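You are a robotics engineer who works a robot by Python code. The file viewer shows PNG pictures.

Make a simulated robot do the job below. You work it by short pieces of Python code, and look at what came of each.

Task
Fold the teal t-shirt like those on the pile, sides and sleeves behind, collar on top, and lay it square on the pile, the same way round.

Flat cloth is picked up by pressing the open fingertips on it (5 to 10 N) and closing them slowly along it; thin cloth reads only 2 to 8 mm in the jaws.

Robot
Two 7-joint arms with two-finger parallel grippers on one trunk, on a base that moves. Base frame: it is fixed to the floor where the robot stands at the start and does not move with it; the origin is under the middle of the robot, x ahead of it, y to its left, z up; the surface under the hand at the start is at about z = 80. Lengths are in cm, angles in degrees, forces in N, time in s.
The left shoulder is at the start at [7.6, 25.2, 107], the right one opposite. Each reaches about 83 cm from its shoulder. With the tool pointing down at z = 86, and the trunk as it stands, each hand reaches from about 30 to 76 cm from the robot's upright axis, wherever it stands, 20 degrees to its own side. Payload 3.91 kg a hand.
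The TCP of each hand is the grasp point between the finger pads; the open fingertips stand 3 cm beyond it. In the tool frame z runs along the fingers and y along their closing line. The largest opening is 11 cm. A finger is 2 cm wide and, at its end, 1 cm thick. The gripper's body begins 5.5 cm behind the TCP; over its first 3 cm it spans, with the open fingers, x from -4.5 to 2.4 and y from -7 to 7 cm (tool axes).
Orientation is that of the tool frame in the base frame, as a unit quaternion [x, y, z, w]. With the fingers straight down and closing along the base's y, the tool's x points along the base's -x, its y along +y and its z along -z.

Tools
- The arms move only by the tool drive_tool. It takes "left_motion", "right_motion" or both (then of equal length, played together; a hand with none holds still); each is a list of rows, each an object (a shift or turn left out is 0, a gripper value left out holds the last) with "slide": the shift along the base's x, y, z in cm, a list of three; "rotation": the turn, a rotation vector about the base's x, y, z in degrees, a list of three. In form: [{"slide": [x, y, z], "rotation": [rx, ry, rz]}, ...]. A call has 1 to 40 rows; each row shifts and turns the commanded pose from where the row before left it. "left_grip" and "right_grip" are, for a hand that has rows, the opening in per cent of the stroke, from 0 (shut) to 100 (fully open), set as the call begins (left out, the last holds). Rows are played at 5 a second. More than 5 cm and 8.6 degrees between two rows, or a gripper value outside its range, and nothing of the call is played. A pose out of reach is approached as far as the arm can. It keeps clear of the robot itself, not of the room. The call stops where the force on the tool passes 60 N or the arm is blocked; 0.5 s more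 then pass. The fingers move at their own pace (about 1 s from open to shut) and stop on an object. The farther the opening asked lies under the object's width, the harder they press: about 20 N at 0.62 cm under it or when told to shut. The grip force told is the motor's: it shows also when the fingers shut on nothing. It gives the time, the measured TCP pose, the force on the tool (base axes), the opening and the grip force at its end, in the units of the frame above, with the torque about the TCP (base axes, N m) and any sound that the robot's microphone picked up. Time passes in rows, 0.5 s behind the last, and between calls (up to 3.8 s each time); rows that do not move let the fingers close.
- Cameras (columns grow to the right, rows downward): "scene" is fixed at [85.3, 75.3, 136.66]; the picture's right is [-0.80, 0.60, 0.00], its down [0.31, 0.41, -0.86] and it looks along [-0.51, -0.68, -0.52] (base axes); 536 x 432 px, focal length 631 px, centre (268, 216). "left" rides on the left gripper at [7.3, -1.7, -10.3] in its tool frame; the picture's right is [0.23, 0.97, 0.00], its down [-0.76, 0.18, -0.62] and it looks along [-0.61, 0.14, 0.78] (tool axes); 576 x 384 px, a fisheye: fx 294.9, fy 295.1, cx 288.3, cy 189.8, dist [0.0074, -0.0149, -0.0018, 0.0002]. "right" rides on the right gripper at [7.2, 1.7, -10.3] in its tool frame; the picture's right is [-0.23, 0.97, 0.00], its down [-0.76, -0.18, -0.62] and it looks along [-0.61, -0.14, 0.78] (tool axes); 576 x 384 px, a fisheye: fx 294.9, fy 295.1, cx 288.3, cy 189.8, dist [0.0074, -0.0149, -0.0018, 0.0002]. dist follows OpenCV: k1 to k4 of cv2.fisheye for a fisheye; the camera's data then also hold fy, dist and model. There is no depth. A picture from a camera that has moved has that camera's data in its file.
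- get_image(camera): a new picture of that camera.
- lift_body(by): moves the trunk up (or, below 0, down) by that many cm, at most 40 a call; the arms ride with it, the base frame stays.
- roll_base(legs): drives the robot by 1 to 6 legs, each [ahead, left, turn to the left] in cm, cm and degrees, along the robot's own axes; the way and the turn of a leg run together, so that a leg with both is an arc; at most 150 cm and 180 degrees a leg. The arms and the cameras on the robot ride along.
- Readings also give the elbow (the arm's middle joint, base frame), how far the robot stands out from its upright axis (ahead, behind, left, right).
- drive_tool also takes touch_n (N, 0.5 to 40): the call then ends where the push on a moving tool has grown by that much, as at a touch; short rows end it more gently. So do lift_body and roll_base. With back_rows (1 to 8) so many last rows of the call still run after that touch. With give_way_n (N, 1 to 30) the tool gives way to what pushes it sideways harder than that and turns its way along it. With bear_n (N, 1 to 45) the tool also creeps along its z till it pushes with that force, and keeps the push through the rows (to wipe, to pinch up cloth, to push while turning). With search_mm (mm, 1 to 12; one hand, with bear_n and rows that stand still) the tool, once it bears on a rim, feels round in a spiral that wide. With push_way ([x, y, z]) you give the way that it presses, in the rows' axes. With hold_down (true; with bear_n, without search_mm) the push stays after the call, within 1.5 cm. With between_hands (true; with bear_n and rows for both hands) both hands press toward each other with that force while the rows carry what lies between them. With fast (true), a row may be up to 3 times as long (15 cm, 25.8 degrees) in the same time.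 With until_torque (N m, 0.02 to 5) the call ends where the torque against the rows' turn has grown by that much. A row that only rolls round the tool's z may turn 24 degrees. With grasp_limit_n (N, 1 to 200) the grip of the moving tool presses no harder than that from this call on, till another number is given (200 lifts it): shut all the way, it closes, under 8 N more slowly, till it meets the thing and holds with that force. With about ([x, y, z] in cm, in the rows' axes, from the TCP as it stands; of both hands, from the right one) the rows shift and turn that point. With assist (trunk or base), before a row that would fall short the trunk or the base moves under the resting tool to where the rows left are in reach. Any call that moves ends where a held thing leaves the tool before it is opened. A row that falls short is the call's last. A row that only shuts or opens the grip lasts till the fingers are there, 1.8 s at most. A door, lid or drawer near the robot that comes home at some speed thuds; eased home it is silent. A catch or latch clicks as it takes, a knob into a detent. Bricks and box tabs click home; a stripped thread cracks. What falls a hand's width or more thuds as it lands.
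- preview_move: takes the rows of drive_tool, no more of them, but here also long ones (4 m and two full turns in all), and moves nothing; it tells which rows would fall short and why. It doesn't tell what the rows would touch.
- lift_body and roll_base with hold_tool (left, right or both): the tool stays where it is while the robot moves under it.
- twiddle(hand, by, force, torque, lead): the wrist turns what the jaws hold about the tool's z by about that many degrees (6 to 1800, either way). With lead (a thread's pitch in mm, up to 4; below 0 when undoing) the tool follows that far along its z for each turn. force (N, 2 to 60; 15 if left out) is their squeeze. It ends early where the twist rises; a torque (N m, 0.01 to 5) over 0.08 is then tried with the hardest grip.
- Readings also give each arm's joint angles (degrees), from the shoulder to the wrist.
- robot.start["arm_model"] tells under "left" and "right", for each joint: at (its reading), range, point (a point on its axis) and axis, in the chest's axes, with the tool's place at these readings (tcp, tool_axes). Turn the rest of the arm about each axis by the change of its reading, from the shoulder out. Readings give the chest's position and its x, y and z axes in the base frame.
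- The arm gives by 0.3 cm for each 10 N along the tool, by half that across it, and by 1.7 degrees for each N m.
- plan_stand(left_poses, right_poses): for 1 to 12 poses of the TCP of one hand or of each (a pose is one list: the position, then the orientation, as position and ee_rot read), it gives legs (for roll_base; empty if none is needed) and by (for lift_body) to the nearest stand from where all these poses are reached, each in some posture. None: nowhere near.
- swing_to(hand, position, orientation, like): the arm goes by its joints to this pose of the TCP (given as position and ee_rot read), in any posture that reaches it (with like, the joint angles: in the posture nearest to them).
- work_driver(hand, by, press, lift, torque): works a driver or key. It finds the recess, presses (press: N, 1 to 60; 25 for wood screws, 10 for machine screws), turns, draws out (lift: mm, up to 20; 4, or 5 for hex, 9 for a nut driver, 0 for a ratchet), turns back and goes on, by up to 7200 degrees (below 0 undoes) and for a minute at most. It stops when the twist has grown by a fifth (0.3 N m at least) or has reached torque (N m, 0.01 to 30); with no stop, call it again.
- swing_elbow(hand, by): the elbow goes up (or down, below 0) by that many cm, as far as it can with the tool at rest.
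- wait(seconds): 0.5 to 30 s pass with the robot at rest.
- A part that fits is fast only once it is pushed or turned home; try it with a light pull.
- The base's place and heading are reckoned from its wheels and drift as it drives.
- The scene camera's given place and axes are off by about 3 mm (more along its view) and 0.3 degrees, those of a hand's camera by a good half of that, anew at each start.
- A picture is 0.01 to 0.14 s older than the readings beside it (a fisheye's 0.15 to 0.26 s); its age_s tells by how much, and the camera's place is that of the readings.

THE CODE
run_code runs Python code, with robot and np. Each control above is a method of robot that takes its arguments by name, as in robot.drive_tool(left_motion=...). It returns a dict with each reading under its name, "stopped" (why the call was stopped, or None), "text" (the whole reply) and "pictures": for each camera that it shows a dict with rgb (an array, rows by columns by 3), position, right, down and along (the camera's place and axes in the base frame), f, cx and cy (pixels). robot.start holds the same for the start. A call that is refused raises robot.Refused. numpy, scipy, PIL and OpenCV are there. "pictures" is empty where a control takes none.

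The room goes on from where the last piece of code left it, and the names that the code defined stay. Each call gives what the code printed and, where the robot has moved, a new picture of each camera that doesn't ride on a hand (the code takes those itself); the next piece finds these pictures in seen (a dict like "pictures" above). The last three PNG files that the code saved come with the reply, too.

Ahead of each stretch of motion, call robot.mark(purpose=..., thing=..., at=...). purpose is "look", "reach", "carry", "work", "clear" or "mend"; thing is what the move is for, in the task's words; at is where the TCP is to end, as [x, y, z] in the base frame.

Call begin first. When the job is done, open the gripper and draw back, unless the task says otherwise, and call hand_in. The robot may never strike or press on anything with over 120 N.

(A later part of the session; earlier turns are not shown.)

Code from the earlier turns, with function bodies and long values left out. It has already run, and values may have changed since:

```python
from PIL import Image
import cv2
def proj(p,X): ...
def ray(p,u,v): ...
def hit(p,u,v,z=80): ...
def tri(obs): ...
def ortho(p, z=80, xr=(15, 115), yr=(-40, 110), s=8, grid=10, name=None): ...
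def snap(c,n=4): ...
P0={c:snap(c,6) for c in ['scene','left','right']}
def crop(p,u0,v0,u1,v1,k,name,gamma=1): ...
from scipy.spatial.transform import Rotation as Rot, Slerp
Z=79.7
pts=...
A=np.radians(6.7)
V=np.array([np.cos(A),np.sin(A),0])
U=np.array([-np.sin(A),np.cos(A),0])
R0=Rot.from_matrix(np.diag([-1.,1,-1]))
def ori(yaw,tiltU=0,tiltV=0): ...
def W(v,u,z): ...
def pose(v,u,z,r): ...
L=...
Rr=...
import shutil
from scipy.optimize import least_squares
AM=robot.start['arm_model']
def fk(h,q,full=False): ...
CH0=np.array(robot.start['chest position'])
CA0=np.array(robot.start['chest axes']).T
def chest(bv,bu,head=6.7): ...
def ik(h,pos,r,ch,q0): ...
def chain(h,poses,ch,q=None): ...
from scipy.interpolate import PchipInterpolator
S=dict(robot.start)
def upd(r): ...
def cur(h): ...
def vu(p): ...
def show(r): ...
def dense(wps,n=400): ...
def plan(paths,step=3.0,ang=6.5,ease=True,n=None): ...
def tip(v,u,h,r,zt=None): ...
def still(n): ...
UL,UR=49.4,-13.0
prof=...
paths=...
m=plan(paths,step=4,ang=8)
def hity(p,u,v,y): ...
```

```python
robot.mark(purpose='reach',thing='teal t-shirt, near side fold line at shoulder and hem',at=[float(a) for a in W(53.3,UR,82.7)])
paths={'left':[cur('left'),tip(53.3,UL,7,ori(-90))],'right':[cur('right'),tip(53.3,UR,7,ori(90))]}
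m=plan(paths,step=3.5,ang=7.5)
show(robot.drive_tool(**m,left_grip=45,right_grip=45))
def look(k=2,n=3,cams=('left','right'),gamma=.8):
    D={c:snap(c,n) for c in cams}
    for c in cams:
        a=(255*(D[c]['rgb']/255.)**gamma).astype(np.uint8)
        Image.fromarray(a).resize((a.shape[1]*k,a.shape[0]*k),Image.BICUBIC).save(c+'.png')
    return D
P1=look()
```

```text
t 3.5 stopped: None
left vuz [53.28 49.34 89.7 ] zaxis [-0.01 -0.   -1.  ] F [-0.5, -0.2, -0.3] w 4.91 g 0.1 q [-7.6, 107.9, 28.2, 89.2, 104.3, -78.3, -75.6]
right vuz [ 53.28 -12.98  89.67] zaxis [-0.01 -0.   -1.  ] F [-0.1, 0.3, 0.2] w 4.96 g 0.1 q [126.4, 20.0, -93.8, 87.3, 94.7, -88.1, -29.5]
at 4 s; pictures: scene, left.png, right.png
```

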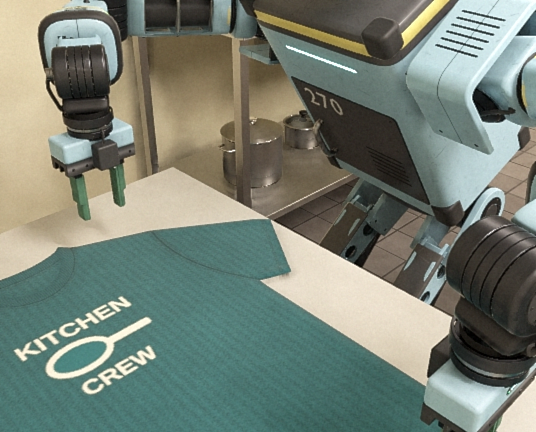

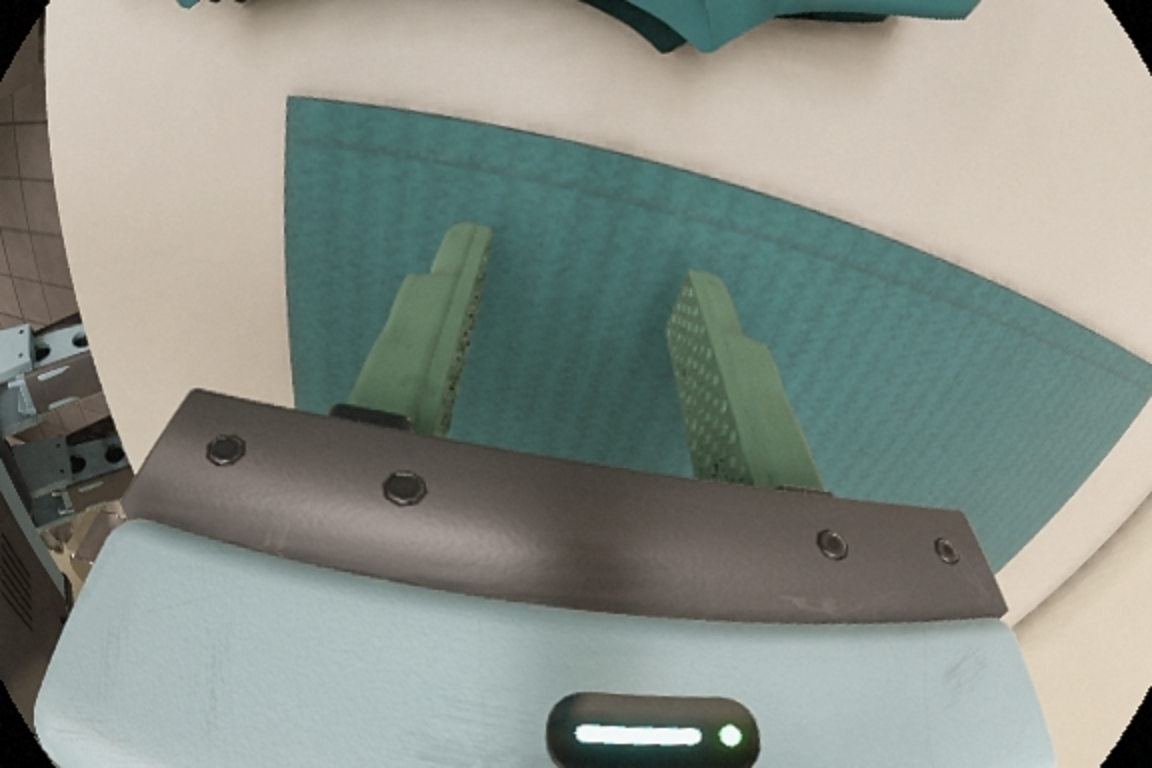

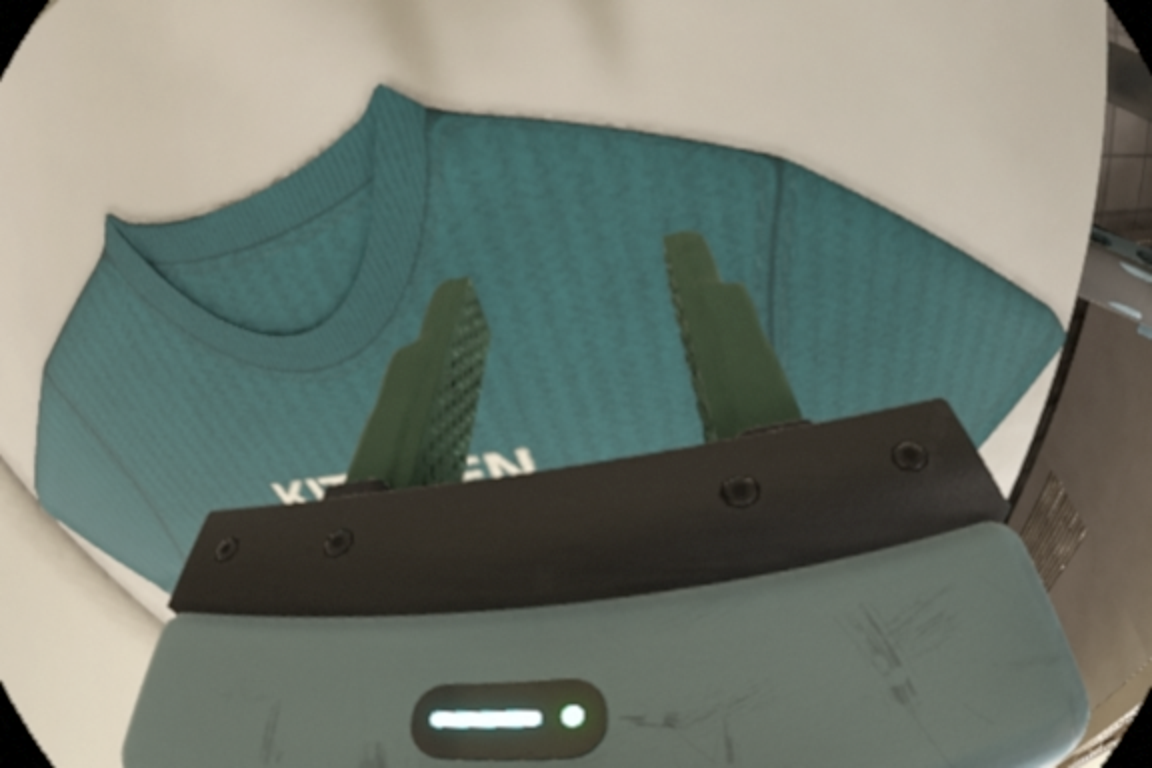

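```python
def ovu(p,z=79.7,vr=(25,110),ur=(-35,100),s=8,grid=5,name=None,marks=(),gamma=.8):
    vs=vr[1]-(np.arange(int((vr[1]-vr[0])*s))+.5)/s; us=ur[1]-(np.arange(int((ur[1]-ur[0])*s))+.5)/s
    VV,UU=np.meshgrid(vs,us,indexing='ij'); Wd=VV[...,None]*V+UU[...,None]*U+np.array([0,0,z])
    a,b=proj(p,Wd)
    src=(255*(p['rgb']/255.)**gamma).astype(np.uint8)
    im=cv2.remap(np.ascontiguousarray(src),a.astype(np.float32),b.astype(np.float32),cv2.INTER_CUBIC)
    ov=im.copy()
    gv=range(int(np.ceil(vr[0]/grid))*grid,int(vr[1])+1,grid); gu=range(int(np.ceil(ur[0]/grid))*grid,int(ur[1])+1,grid)
    for x in gv: r=int((vr[1]-x)*s); cv2.line(ov,(0,r),(im.shape[1],r),(255,255,0),1)
    for y in gu: c=int((ur[1]-y)*s); cv2.line(ov,(c,0),(c,im.shape[0]),(255,255,0),1)
    im=cv2.addWeighted(im,.75,ov,.25,0)
    for x in gv: cv2.putText(im,str(x),(2,int((vr[1]-x)*s)-2),0,.45,(255,0,0),1)
    for y in gu: cv2.putText(im,str(y),(int((ur[1]-y)*s)+2,12),0,.45,(255,0,0),1)
    for (x,y) in marks: cv2.circle(im,(int((ur[1]-y)*s),int((vr[1]-x)*s)),4,(255,0,255),-1)
    if name: Image.fromarray(im).save(name)
    return im
ovu(P1['left'],vr=(35,100),ur=(30,65),s=15,name='a.png',marks=[(50.8,UL),(55.8,UL)])
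ovu(P1['right'],vr=(25,110),ur=(-25,15),s=12,name='b.png',marks=[(50.8,UR),(55.8,UR)])
crop(P1['left'],130,0,380,110,5,'c.png',.7)
print(tri([(P0['left'],805/2,64/2),(P1['left'],288/2,96/2)]))
print(tri([(P0['right'],487/2,319/2),(P1['right'],380/2,85/2)]))
for n_,o in {'pile top neckF':[(P0['left'],380+185/5,685/5),(P1['left'],708/2,53/2)],'pile bottom neckF':[(P0['left'],380+127/5,603/5),(P1['left'],668/2,53/2)],'pile top shF':[(P0['left'],380+250/5,905/5),(P1['left'],966/2,18/2)]}.items():
    X,e=tri(o); print(n_,vu(X),e)
```

```text
(array([35.79, 55.98, 80.34]), [0.22642408714289158, 0.22642408714290232])
(array([ 60.41, -11.74,  79.9 ]), [0.126135868888698, 0.12613586888870412])
pile top neckF [54.83 55.77 84.67] [0.2640857188903748, 0.2640857188903692]
pile bottom neckF [54.42 55.2  80.85] [0.34395793571763783, 0.34395793571765115]
pile top shF [60.05 59.19 87.04] [0.18748003129388685, 0.18748003129387159]
at 4 s; pictures: a.png, b.png, c.png
```

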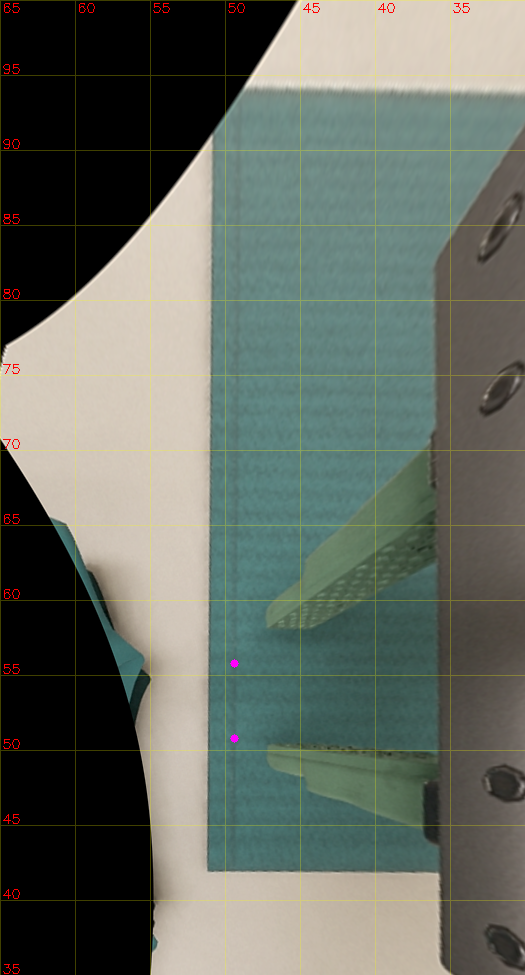

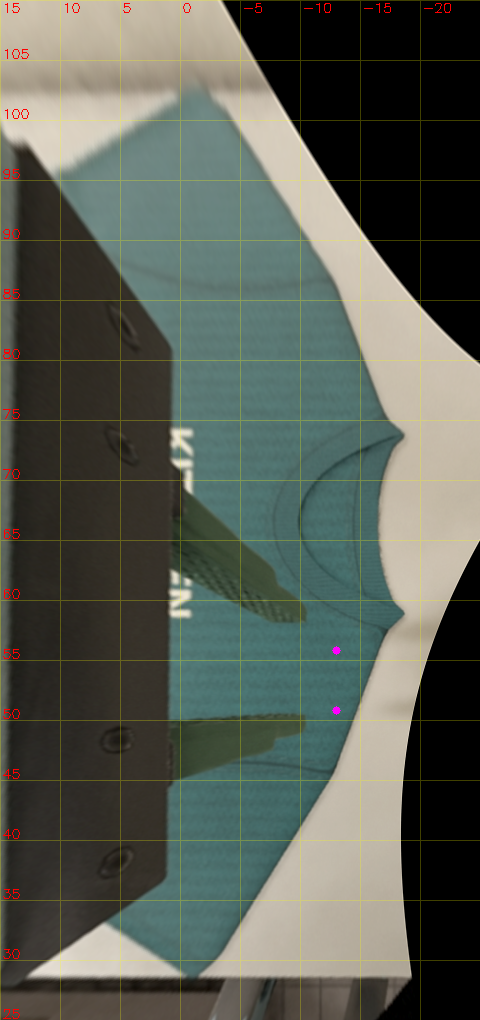

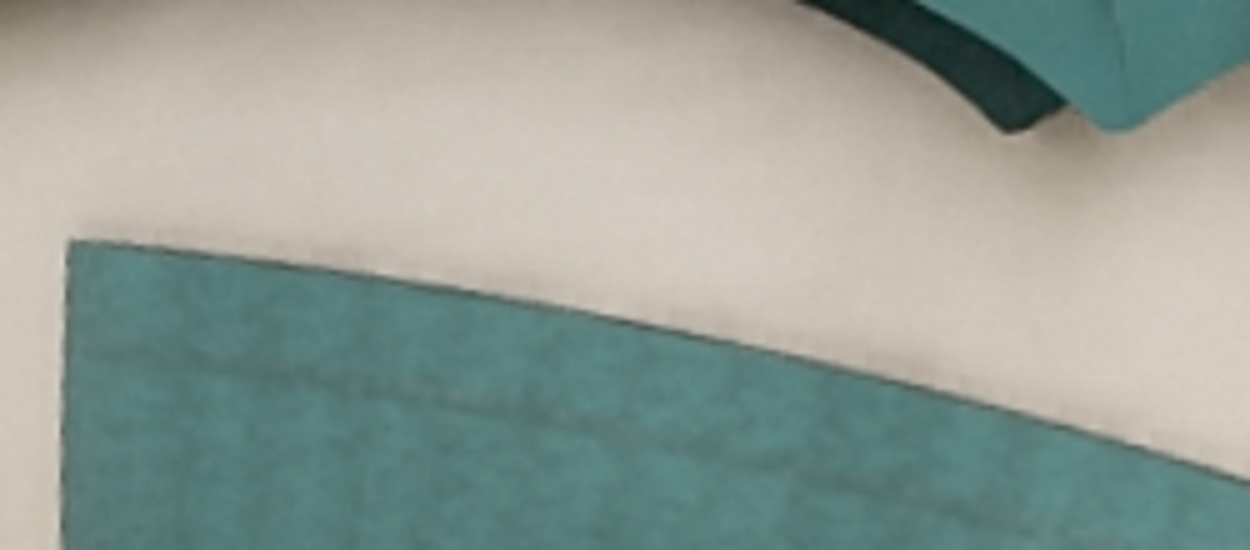

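```python
UL,UR=48.8,-12.3; VF=52.7
paths={'left':[cur('left'),tip(VF,UL,1.3,ori(-90))],'right':[cur('right'),tip(VF,UR,1.3,ori(90))]}
m=plan(paths,step=2)
show(robot.drive_tool(**m))
r=robot.drive_tool(left_motion=still(7),right_motion=still(7),bear_n=7); show(r); print(r['text'])
P2=look()
```

```text
t 4.9 stopped: None
left vuz [52.63 48.79 83.95] zaxis [ 0.01  0.   -1.  ] F [0.0, -0.1, 0.0] w 4.91 g 0.0 q [-13.6, 107.1, 26.4, 91.7, 102.0, -69.5, -73.4]
right vuz [ 52.69 -12.3   83.98] zaxis [ 0. -0. -1.] F [-0.5, -0.1, 0.5] w 4.96 g 0.1 q [121.0, 19.5, -96.0, 88.4, 89.3, -83.7, -28.0]
t 6.5 stopped: None
left vuz [52.62 48.74 83.65] zaxis [ 0.01  0.   -1.  ] F [-0.8, 1.4, 7.4] w 4.91 g 0.0 q [-14.3, 107.4, 26.4, 91.5, 102.0, -68.8, -73.4]
right vuz [ 52.65 -12.3   82.82] zaxis [ 0.  0. -1.] F [-0.2, -1.5, 8.4] w 4.96 g 0.0 q [119.7, 19.2, -96.3, 87.7, 88.3, -82.9, -28.2]
t: 6.5
left_position: [46.57, 54.55, 83.65]
left_ee_rot: [0.664, 0.748, 0.004, 0.002]
left_wrist_force: [-0.8, 1.4, 7.4]
left_mean force: [-0.78, 1.0, 5.24]
left_wrist_torque: [0.0, -0.03, 0.01]
left_grip_width: 4.91
left_grasp_force: 0.0
left_joint angles: [-14.3, 107.4, 26.4, 91.5, 102.0, -68.8, -73.4]
left_elbow: [17.5, 56.6, 112.9]
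right_position: [53.73, -6.07, 82.82]
right_ee_rot: [0.749, -0.662, 0.001, -0.001]
right_wrist_force: [-0.2, -1.5, 8.4]
right_mean force: [-0.08, -0.54, 2.28]
right_wrist_torque: [-0.01, 0.2, 0.03]
right_grip_width: 4.96
right_grasp_force: 0.0
right_joint angles: [119.7, 19.2, -96.3, 87.7, 88.3, -82.9, -28.2]
right_elbow: [39.9, -33.3, 105.6]
left joints allow a turn about the tool's z of: [100.0, -280.0]
right joints allow a turn about the tool's z of: [200.0, -140.0]
trunk travel left (down, up): [-33.3, 18.1]
robot x, y, heading: [0.26, -0.18, 0.0]
stands out: [60.0, 31.0, 64.0, 40.0]
chest position: [5.76, -0.04, 108.15]
chest axes: [[0.8512, 0.0001, -0.5248], [0.0001, 1.0, 0.0004], [0.5248, -0.0004, 0.8512]]
at 7 s; pictures: scene, left.png, right.png
```

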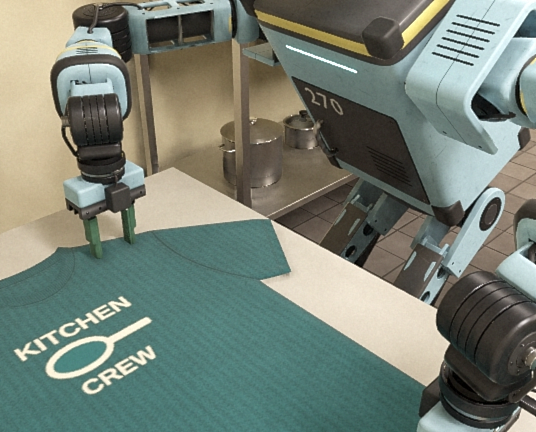

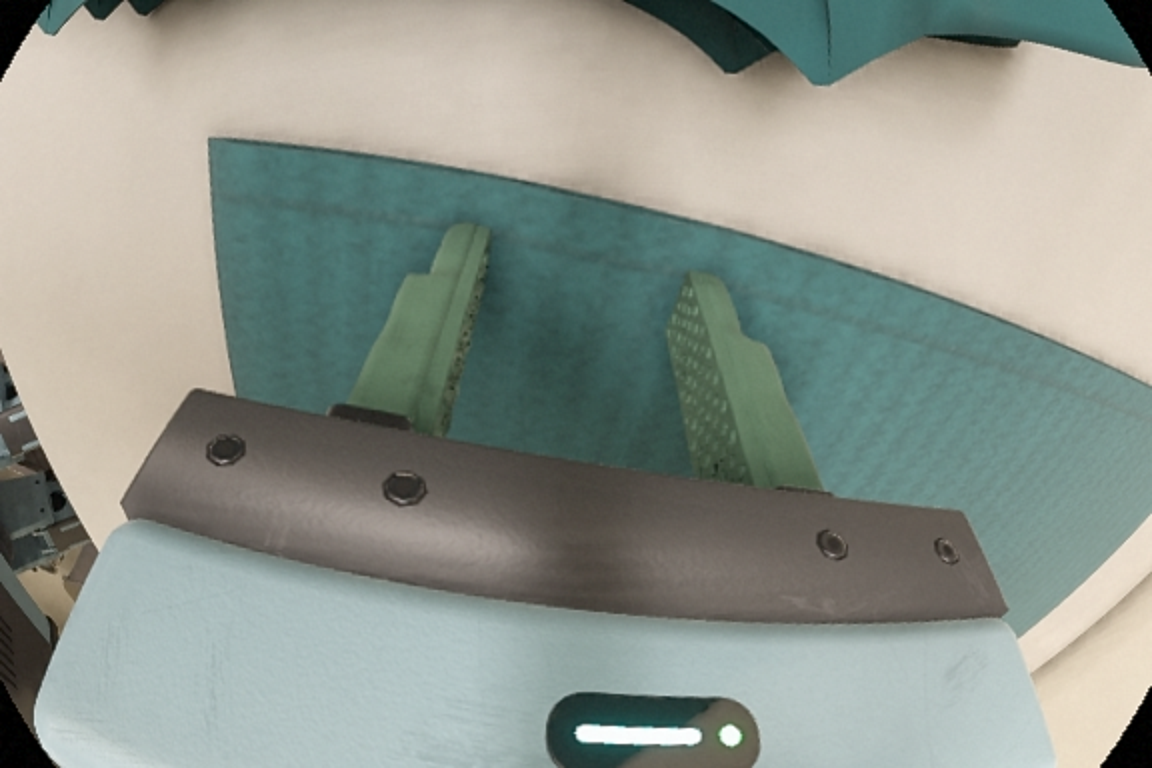

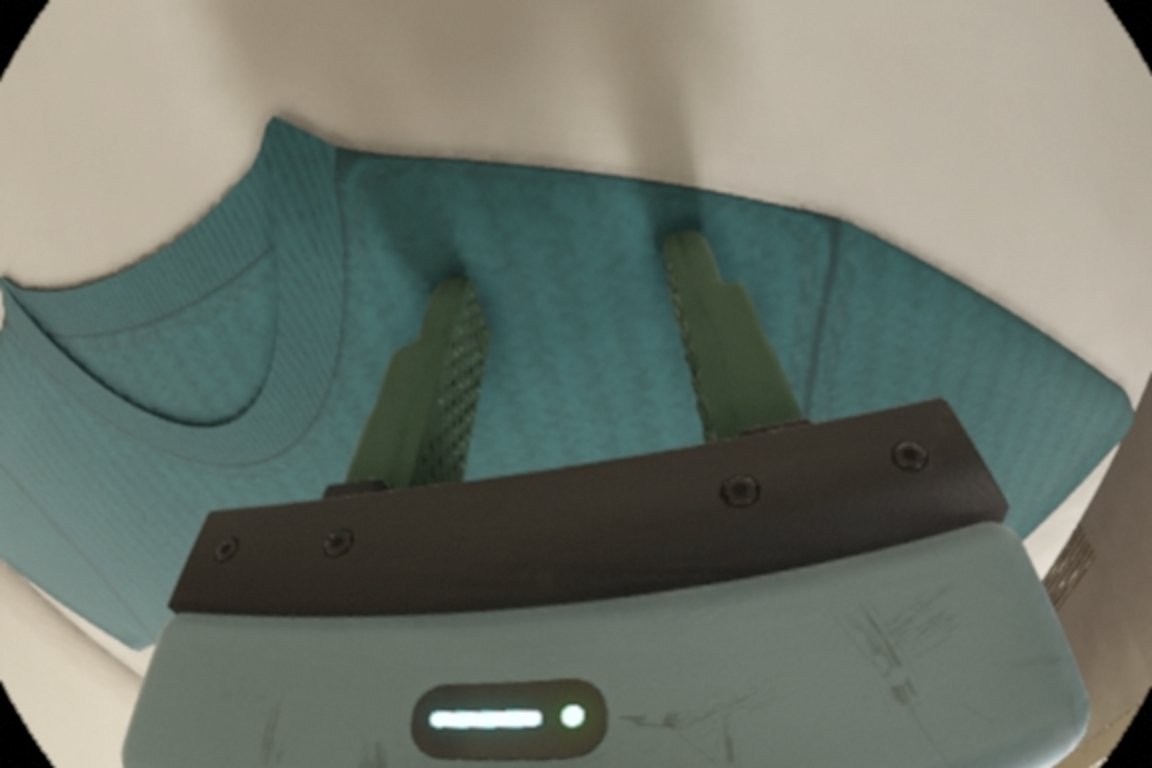

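```python
rr=still(8); rr[0]={'slide':[0,0,0],'rotation':[float(a) for a in U*0.4]}
r=robot.drive_tool(left_motion=still(8),right_motion=rr,bear_n=7,left_grip=0,right_grip=0,grasp_limit_n=7.5); show(r); print(r['left_wrist_torque'],r['right_wrist_torque'])
P3=look()
```

```text
t 9.6 stopped: None
left vuz [52.69 48.72 83.68] zaxis [ 0.01  0.   -1.  ] F [-0.6, -0.2, 8.0] w 1.55 g 1.5 q [-14.3, 107.4, 26.4, 91.5, 102.2, -68.7, -73.5]
right vuz [ 52.67 -12.28  82.82] zaxis [-0.  0. -1.] F [0.0, -0.2, 6.1] w 1.57 g 1.6 q [119.5, 19.3, -96.0, 87.7, 88.2, -83.0, -28.4]
[-0.08, -0.06, 0.0] [0.12, 0.02, 0.0]
at 11 s; pictures: scene, left.png, right.png
```

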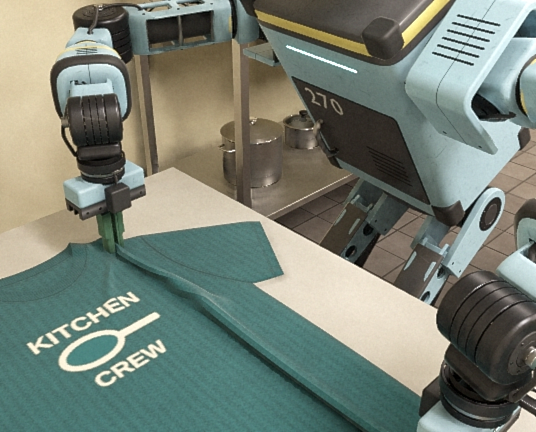

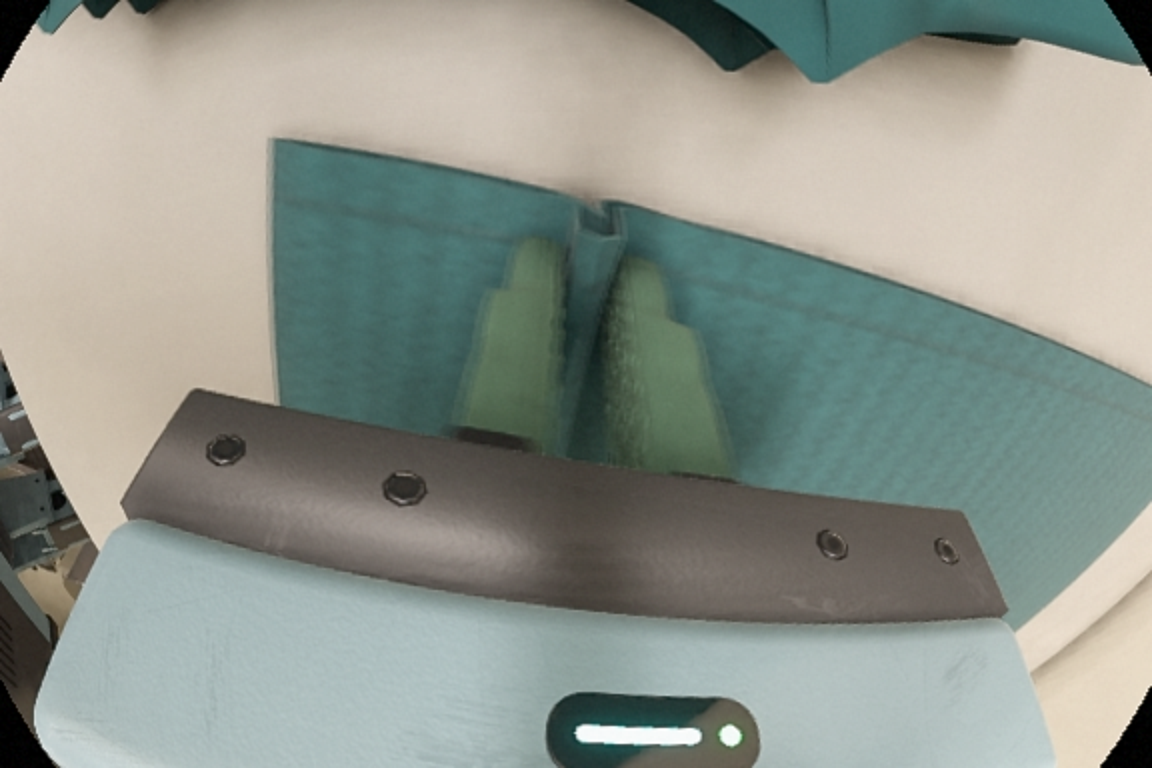

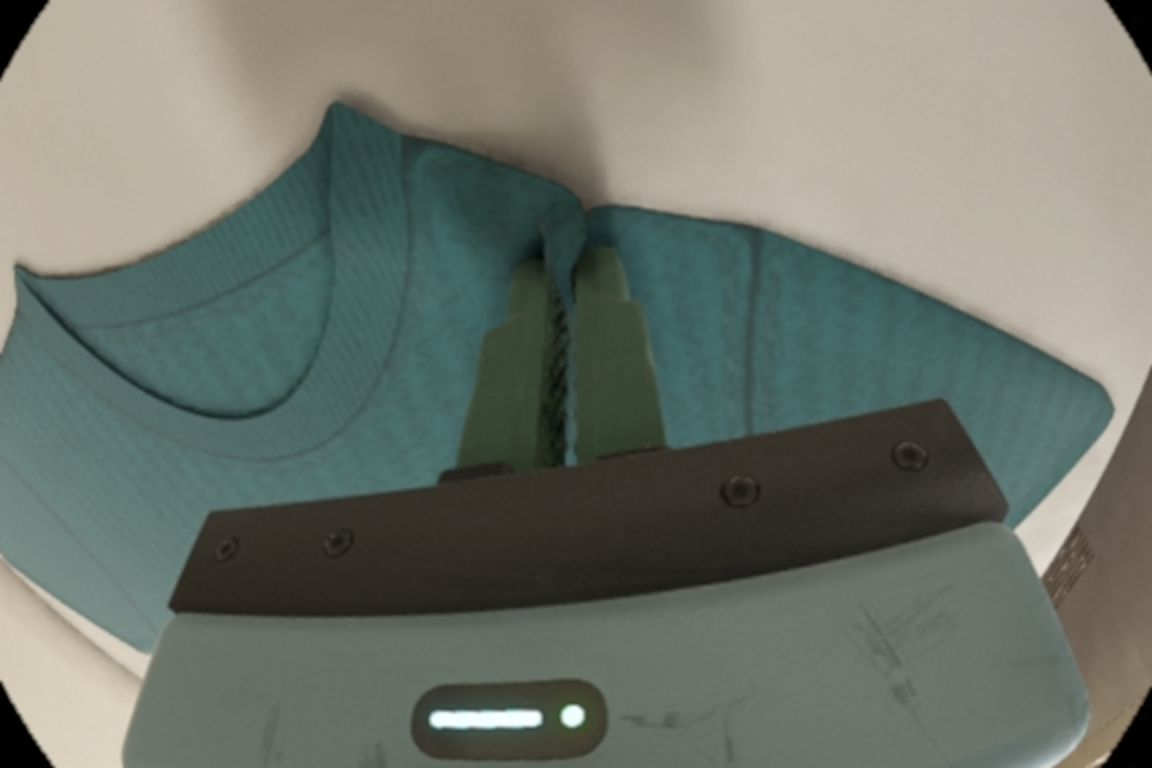

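```python
robot.mark(purpose='work',thing='teal t-shirt, fold the near side and sleeve behind',at=[float(a) for a in W(39,UR,83.5)])
ZT={'left':80.6,'right':79.8}   # told fingertip height at the cloth on the table
def both(prof,ul,ur,dv=0):
    return {'left':[cur('left')]+[tip(v,ul,h,ori(-90,-t),ZT['left']) for v,h,t in prof],'right':[cur('right')]+[tip(v,ur,h,ori(90,-t),ZT['right']) for v,h,t in prof]}
m=plan(both([(54,3,2),(57,9,10),(63.5,19.5,22),(69.5,26.5,30)],UL+.15,UR-.15),step=2.2)
m={k:still(2)+v for k,v in m.items()}
r=robot.drive_tool(**m,left_grip=0,right_grip=0,grasp_limit_n=200); show(r)
P4=look()
```

```text
t 14.8 stopped: None
left vuz [ 67.96  49.04 109.31] zaxis [ 0.49  0.06 -0.87] F [-0.2, -1.3, -1.1] w 0.36 g 18.7 q [-8.4, 123.5, 41.4, 64.4, 111.6, -67.7, -84.8]
right vuz [ 68.09 -12.38 108.53] zaxis [ 0.49  0.05 -0.87] F [0.0, 1.4, -0.7] w 0.36 g 19.1 q [139.5, 8.6, -87.1, 59.3, 81.2, -82.5, -45.5]
at 16 s; pictures: scene, left.png, right.png
```

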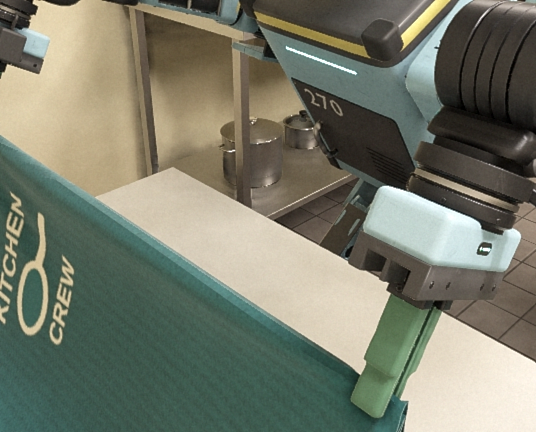

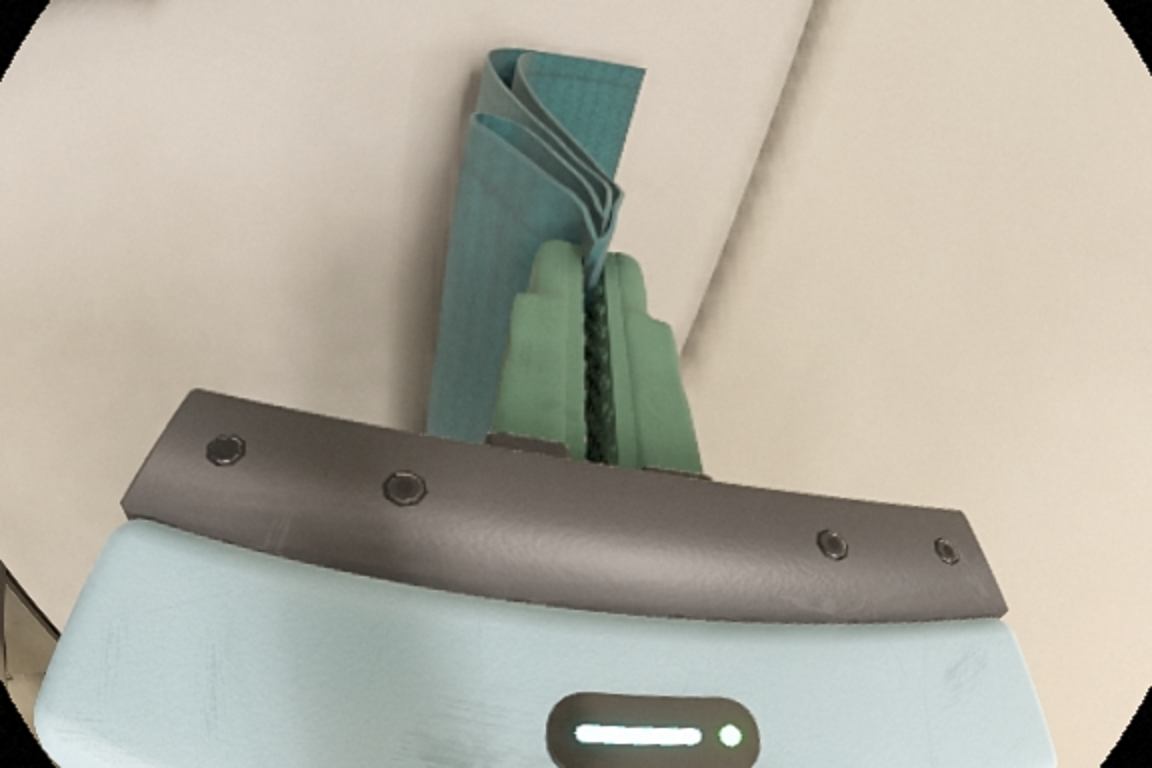

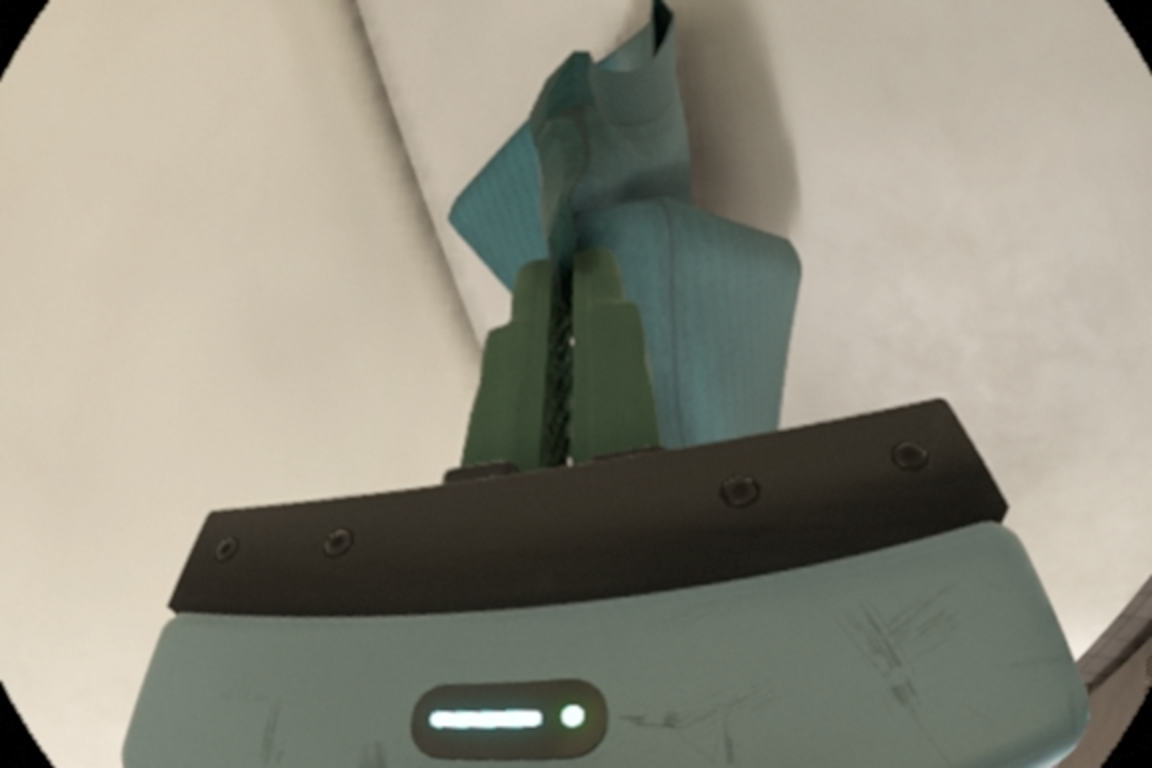

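```python
def hitu(p,a,b,u):
    d=ray(p,a,b);o=np.array(p['position']);return vu(o+d*(u-o@U)/(d@U))
P4=look(n=1)
print('cam',vu(P4['right']['position']),vu(P4['left']['position']))
for u_ in [-5,-2.5,0]: print('sleeve tip',hitu(P4['right'],795/2,243/2,u_))
print('shoulder seam',hitu(P4['right'],665/2,200/2,-13))
print('far sleeve tip',vu(hit(P4['right'],449/2,215/2,80)))
print('sleeve edge',hitu(P4['right'],778/2,428/2,5),hitu(P4['right'],778/2,428/2,8))
print('shadow',vu(hit(P4['right'],790/2,150/2,80)))
print('side hem',hitu(P4['left'],474/2,115/2,51.3),'far hem',vu(hit(P4['left'],645/2,68/2,80.4)),'bend',vu(hit(P4['left'],495/2,50/2,81)))
crop(P4['right'],200,0,430,230,4,'right.png',.6)
crop(P4['left'],190,0,380,230,4,'left.png',.6)
```

```text
cam [ 61.48 -19.57 116.75] [ 61.35  56.24 117.46]
sleeve tip [67.66 -5.   88.99]
sleeve tip [68.72 -2.5  84.23]
sleeve tip [69.78  0.   79.46]
shoulder seam [ 68.53 -13.   102.12]
far sleeve tip [101.53  -1.68  80.  ]
sleeve edge [67.83  5.   92.74] [68.61  8.   89.81]
shadow [69.64 -7.11 80.  ]
side hem [68.87 51.3  99.58] far hem [89.91 51.01 80.4 ] bend [77.29 50.79 81.  ]
at 16 s; pictures: right.png, left.png
```

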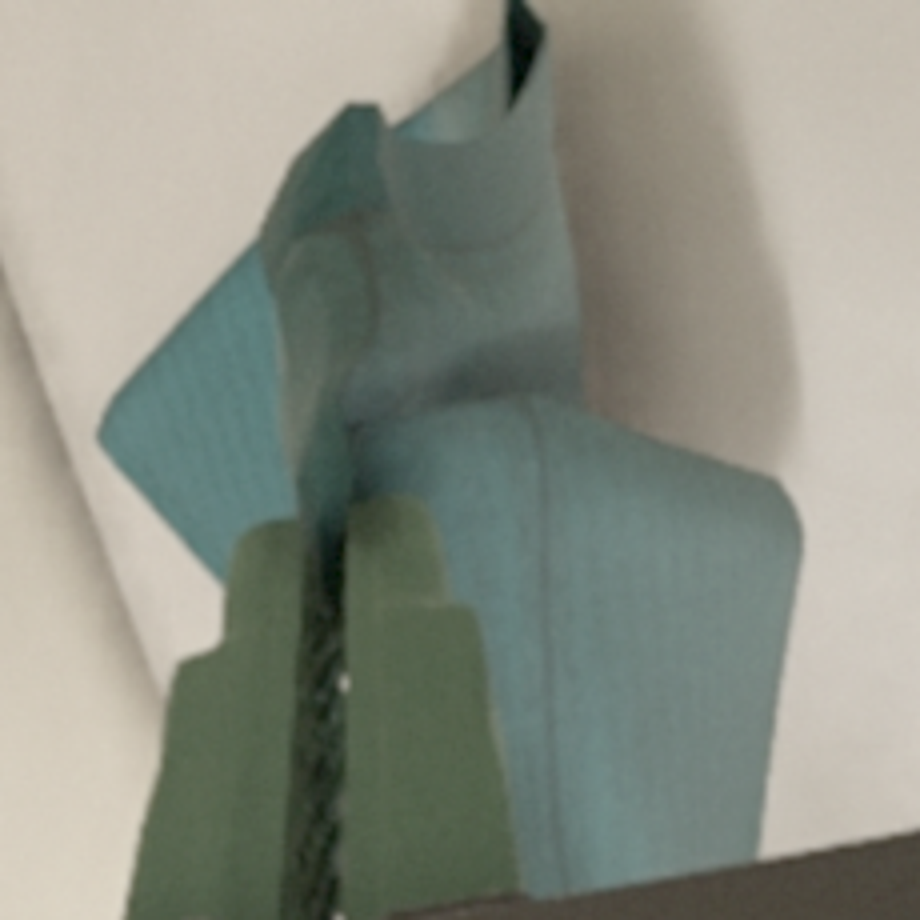

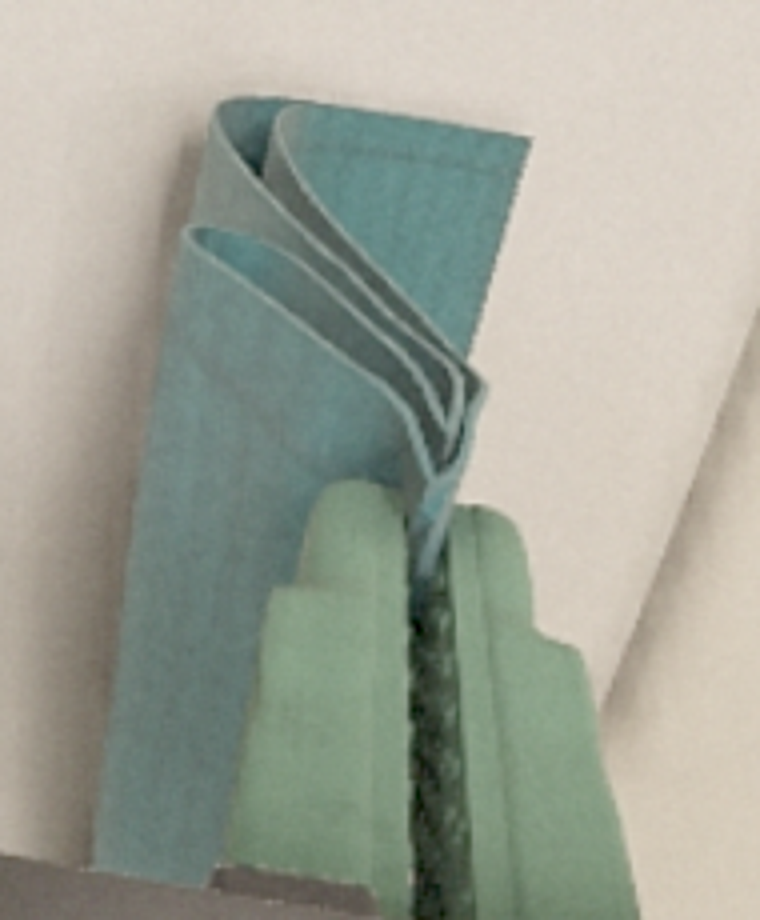

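```python
m=plan(both([(67.8,22.3,30),(58.5,15.8,30),(49.5,9,32),(45,5.5,33),(42,2.8,35),(40.5,1.3,35)],UL+.15,UR-.15),step=1.8)
print(len(m['left_motion']))
r=robot.drive_tool(**m); show(r)
P5=look()
```

```text
24
t 21.3 stopped: None
left vuz [38.85 48.99 84.37] zaxis [ 0.57  0.06 -0.82] F [0.1, 0.0, -0.4] w 0.36 g 18.3 q [-5.3, 39.5, 55.2, 132.8, 60.5, -83.2, -85.9]
right vuz [ 38.7  -12.47  83.61] zaxis [ 0.57  0.07 -0.82] F [0.5, 0.3, 0.1] w 0.36 g 18.0 q [121.5, 27.1, -107.5, 139.4, 43.1, -90.2, 20.5]
at 21 s; pictures: scene, left.png, right.png
```

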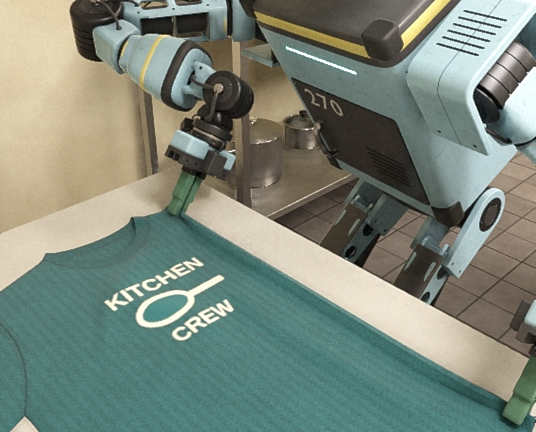

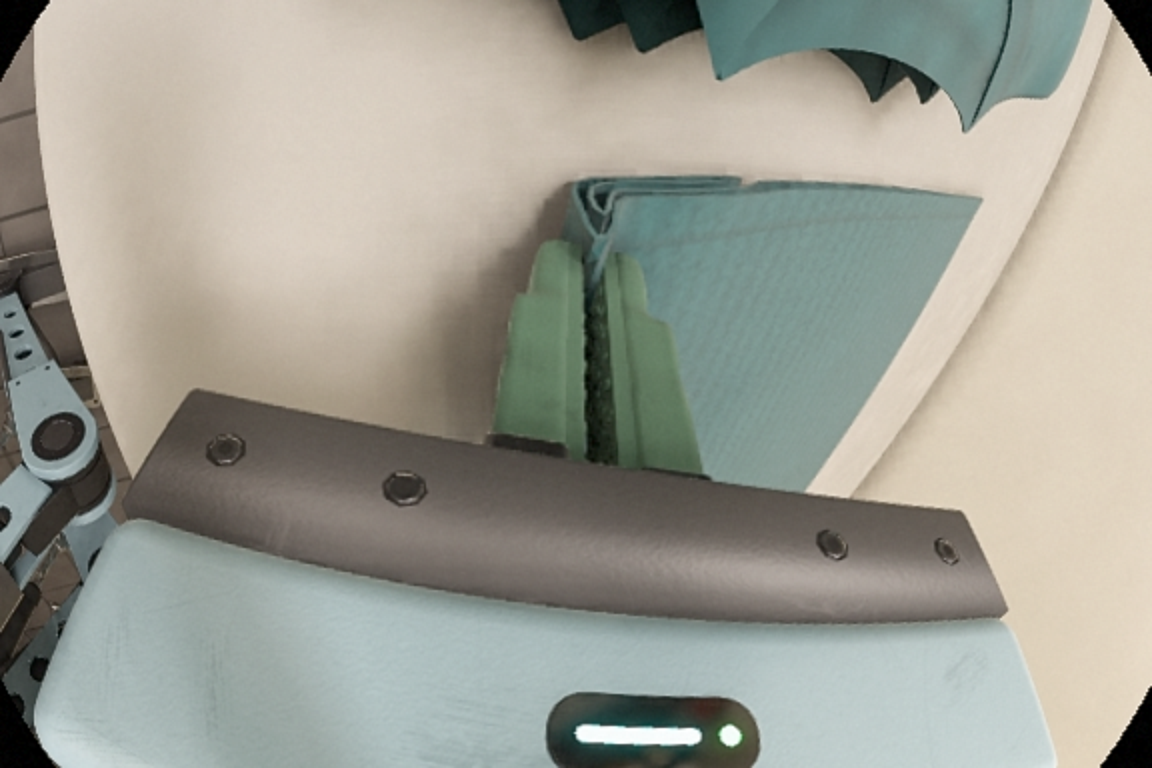

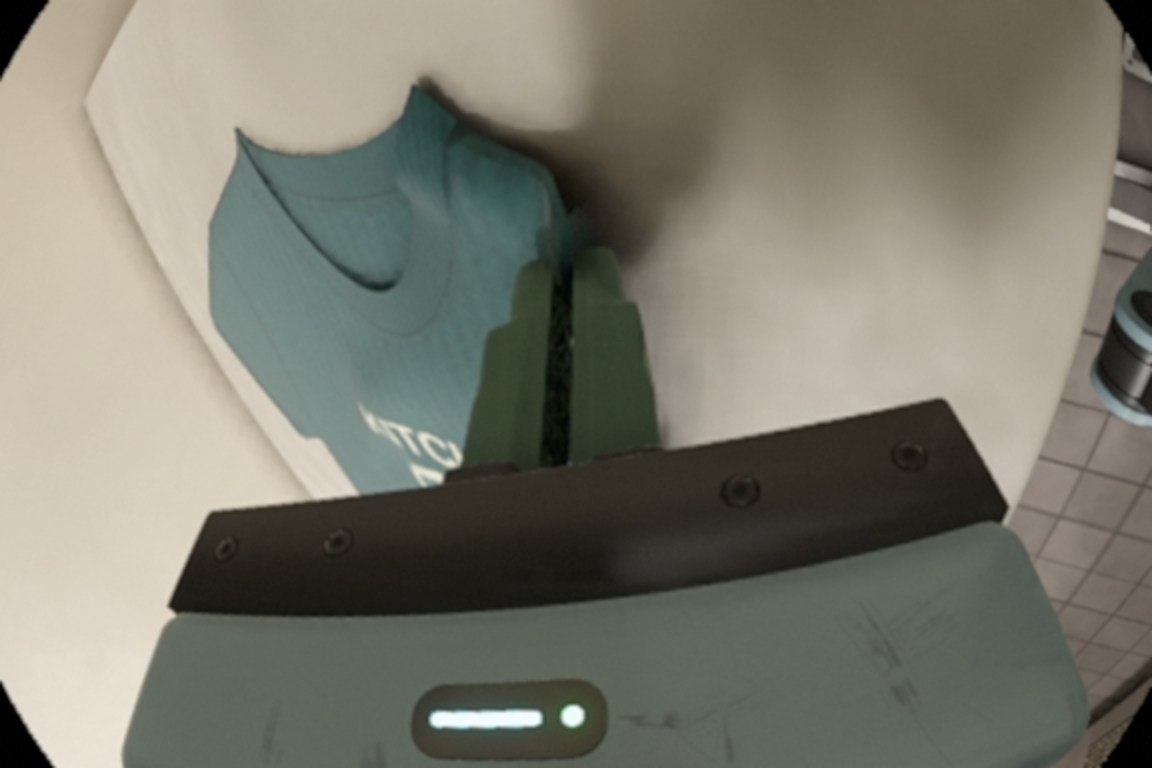

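```python
robot.mark(purpose='clear',thing='teal t-shirt, near fold',at=[float(a) for a in W(58,UR,95)])
m=plan(both([(38.2,3.2,35),(37.5,7,30),(45,12,15),(59,12,0)],UL,UR),step=3)
m={k:still(2)+v for k,v in m.items()}
r=robot.drive_tool(**m,left_grip=22,right_grip=22); show(r)
P6=look(); P6['scene']=snap('scene')
ovu(P6['scene'],z=80.2,vr=(25,95),ur=(-30,60),s=12,name='a.png')
```

```text
t 25.1 stopped: None
left vuz [58.99 48.76 95.61] zaxis [ 0.    0.01 -1.  ] F [0.0, 0.0, 0.0] w 2.46 g 0.0 q [-21.1, 115.9, 47.9, 73.8, 106.5, -86.8, -80.0]
right vuz [ 59.1  -12.32  94.8 ] zaxis [ 0. -0. -1.] F [-0.2, -0.4, -0.1] w 2.46 g 0.0 q [128.9, 11.7, -89.5, 67.4, 95.6, -94.5, -40.8]
at 25 s; pictures: scene, left.png, right.png, a.png
```

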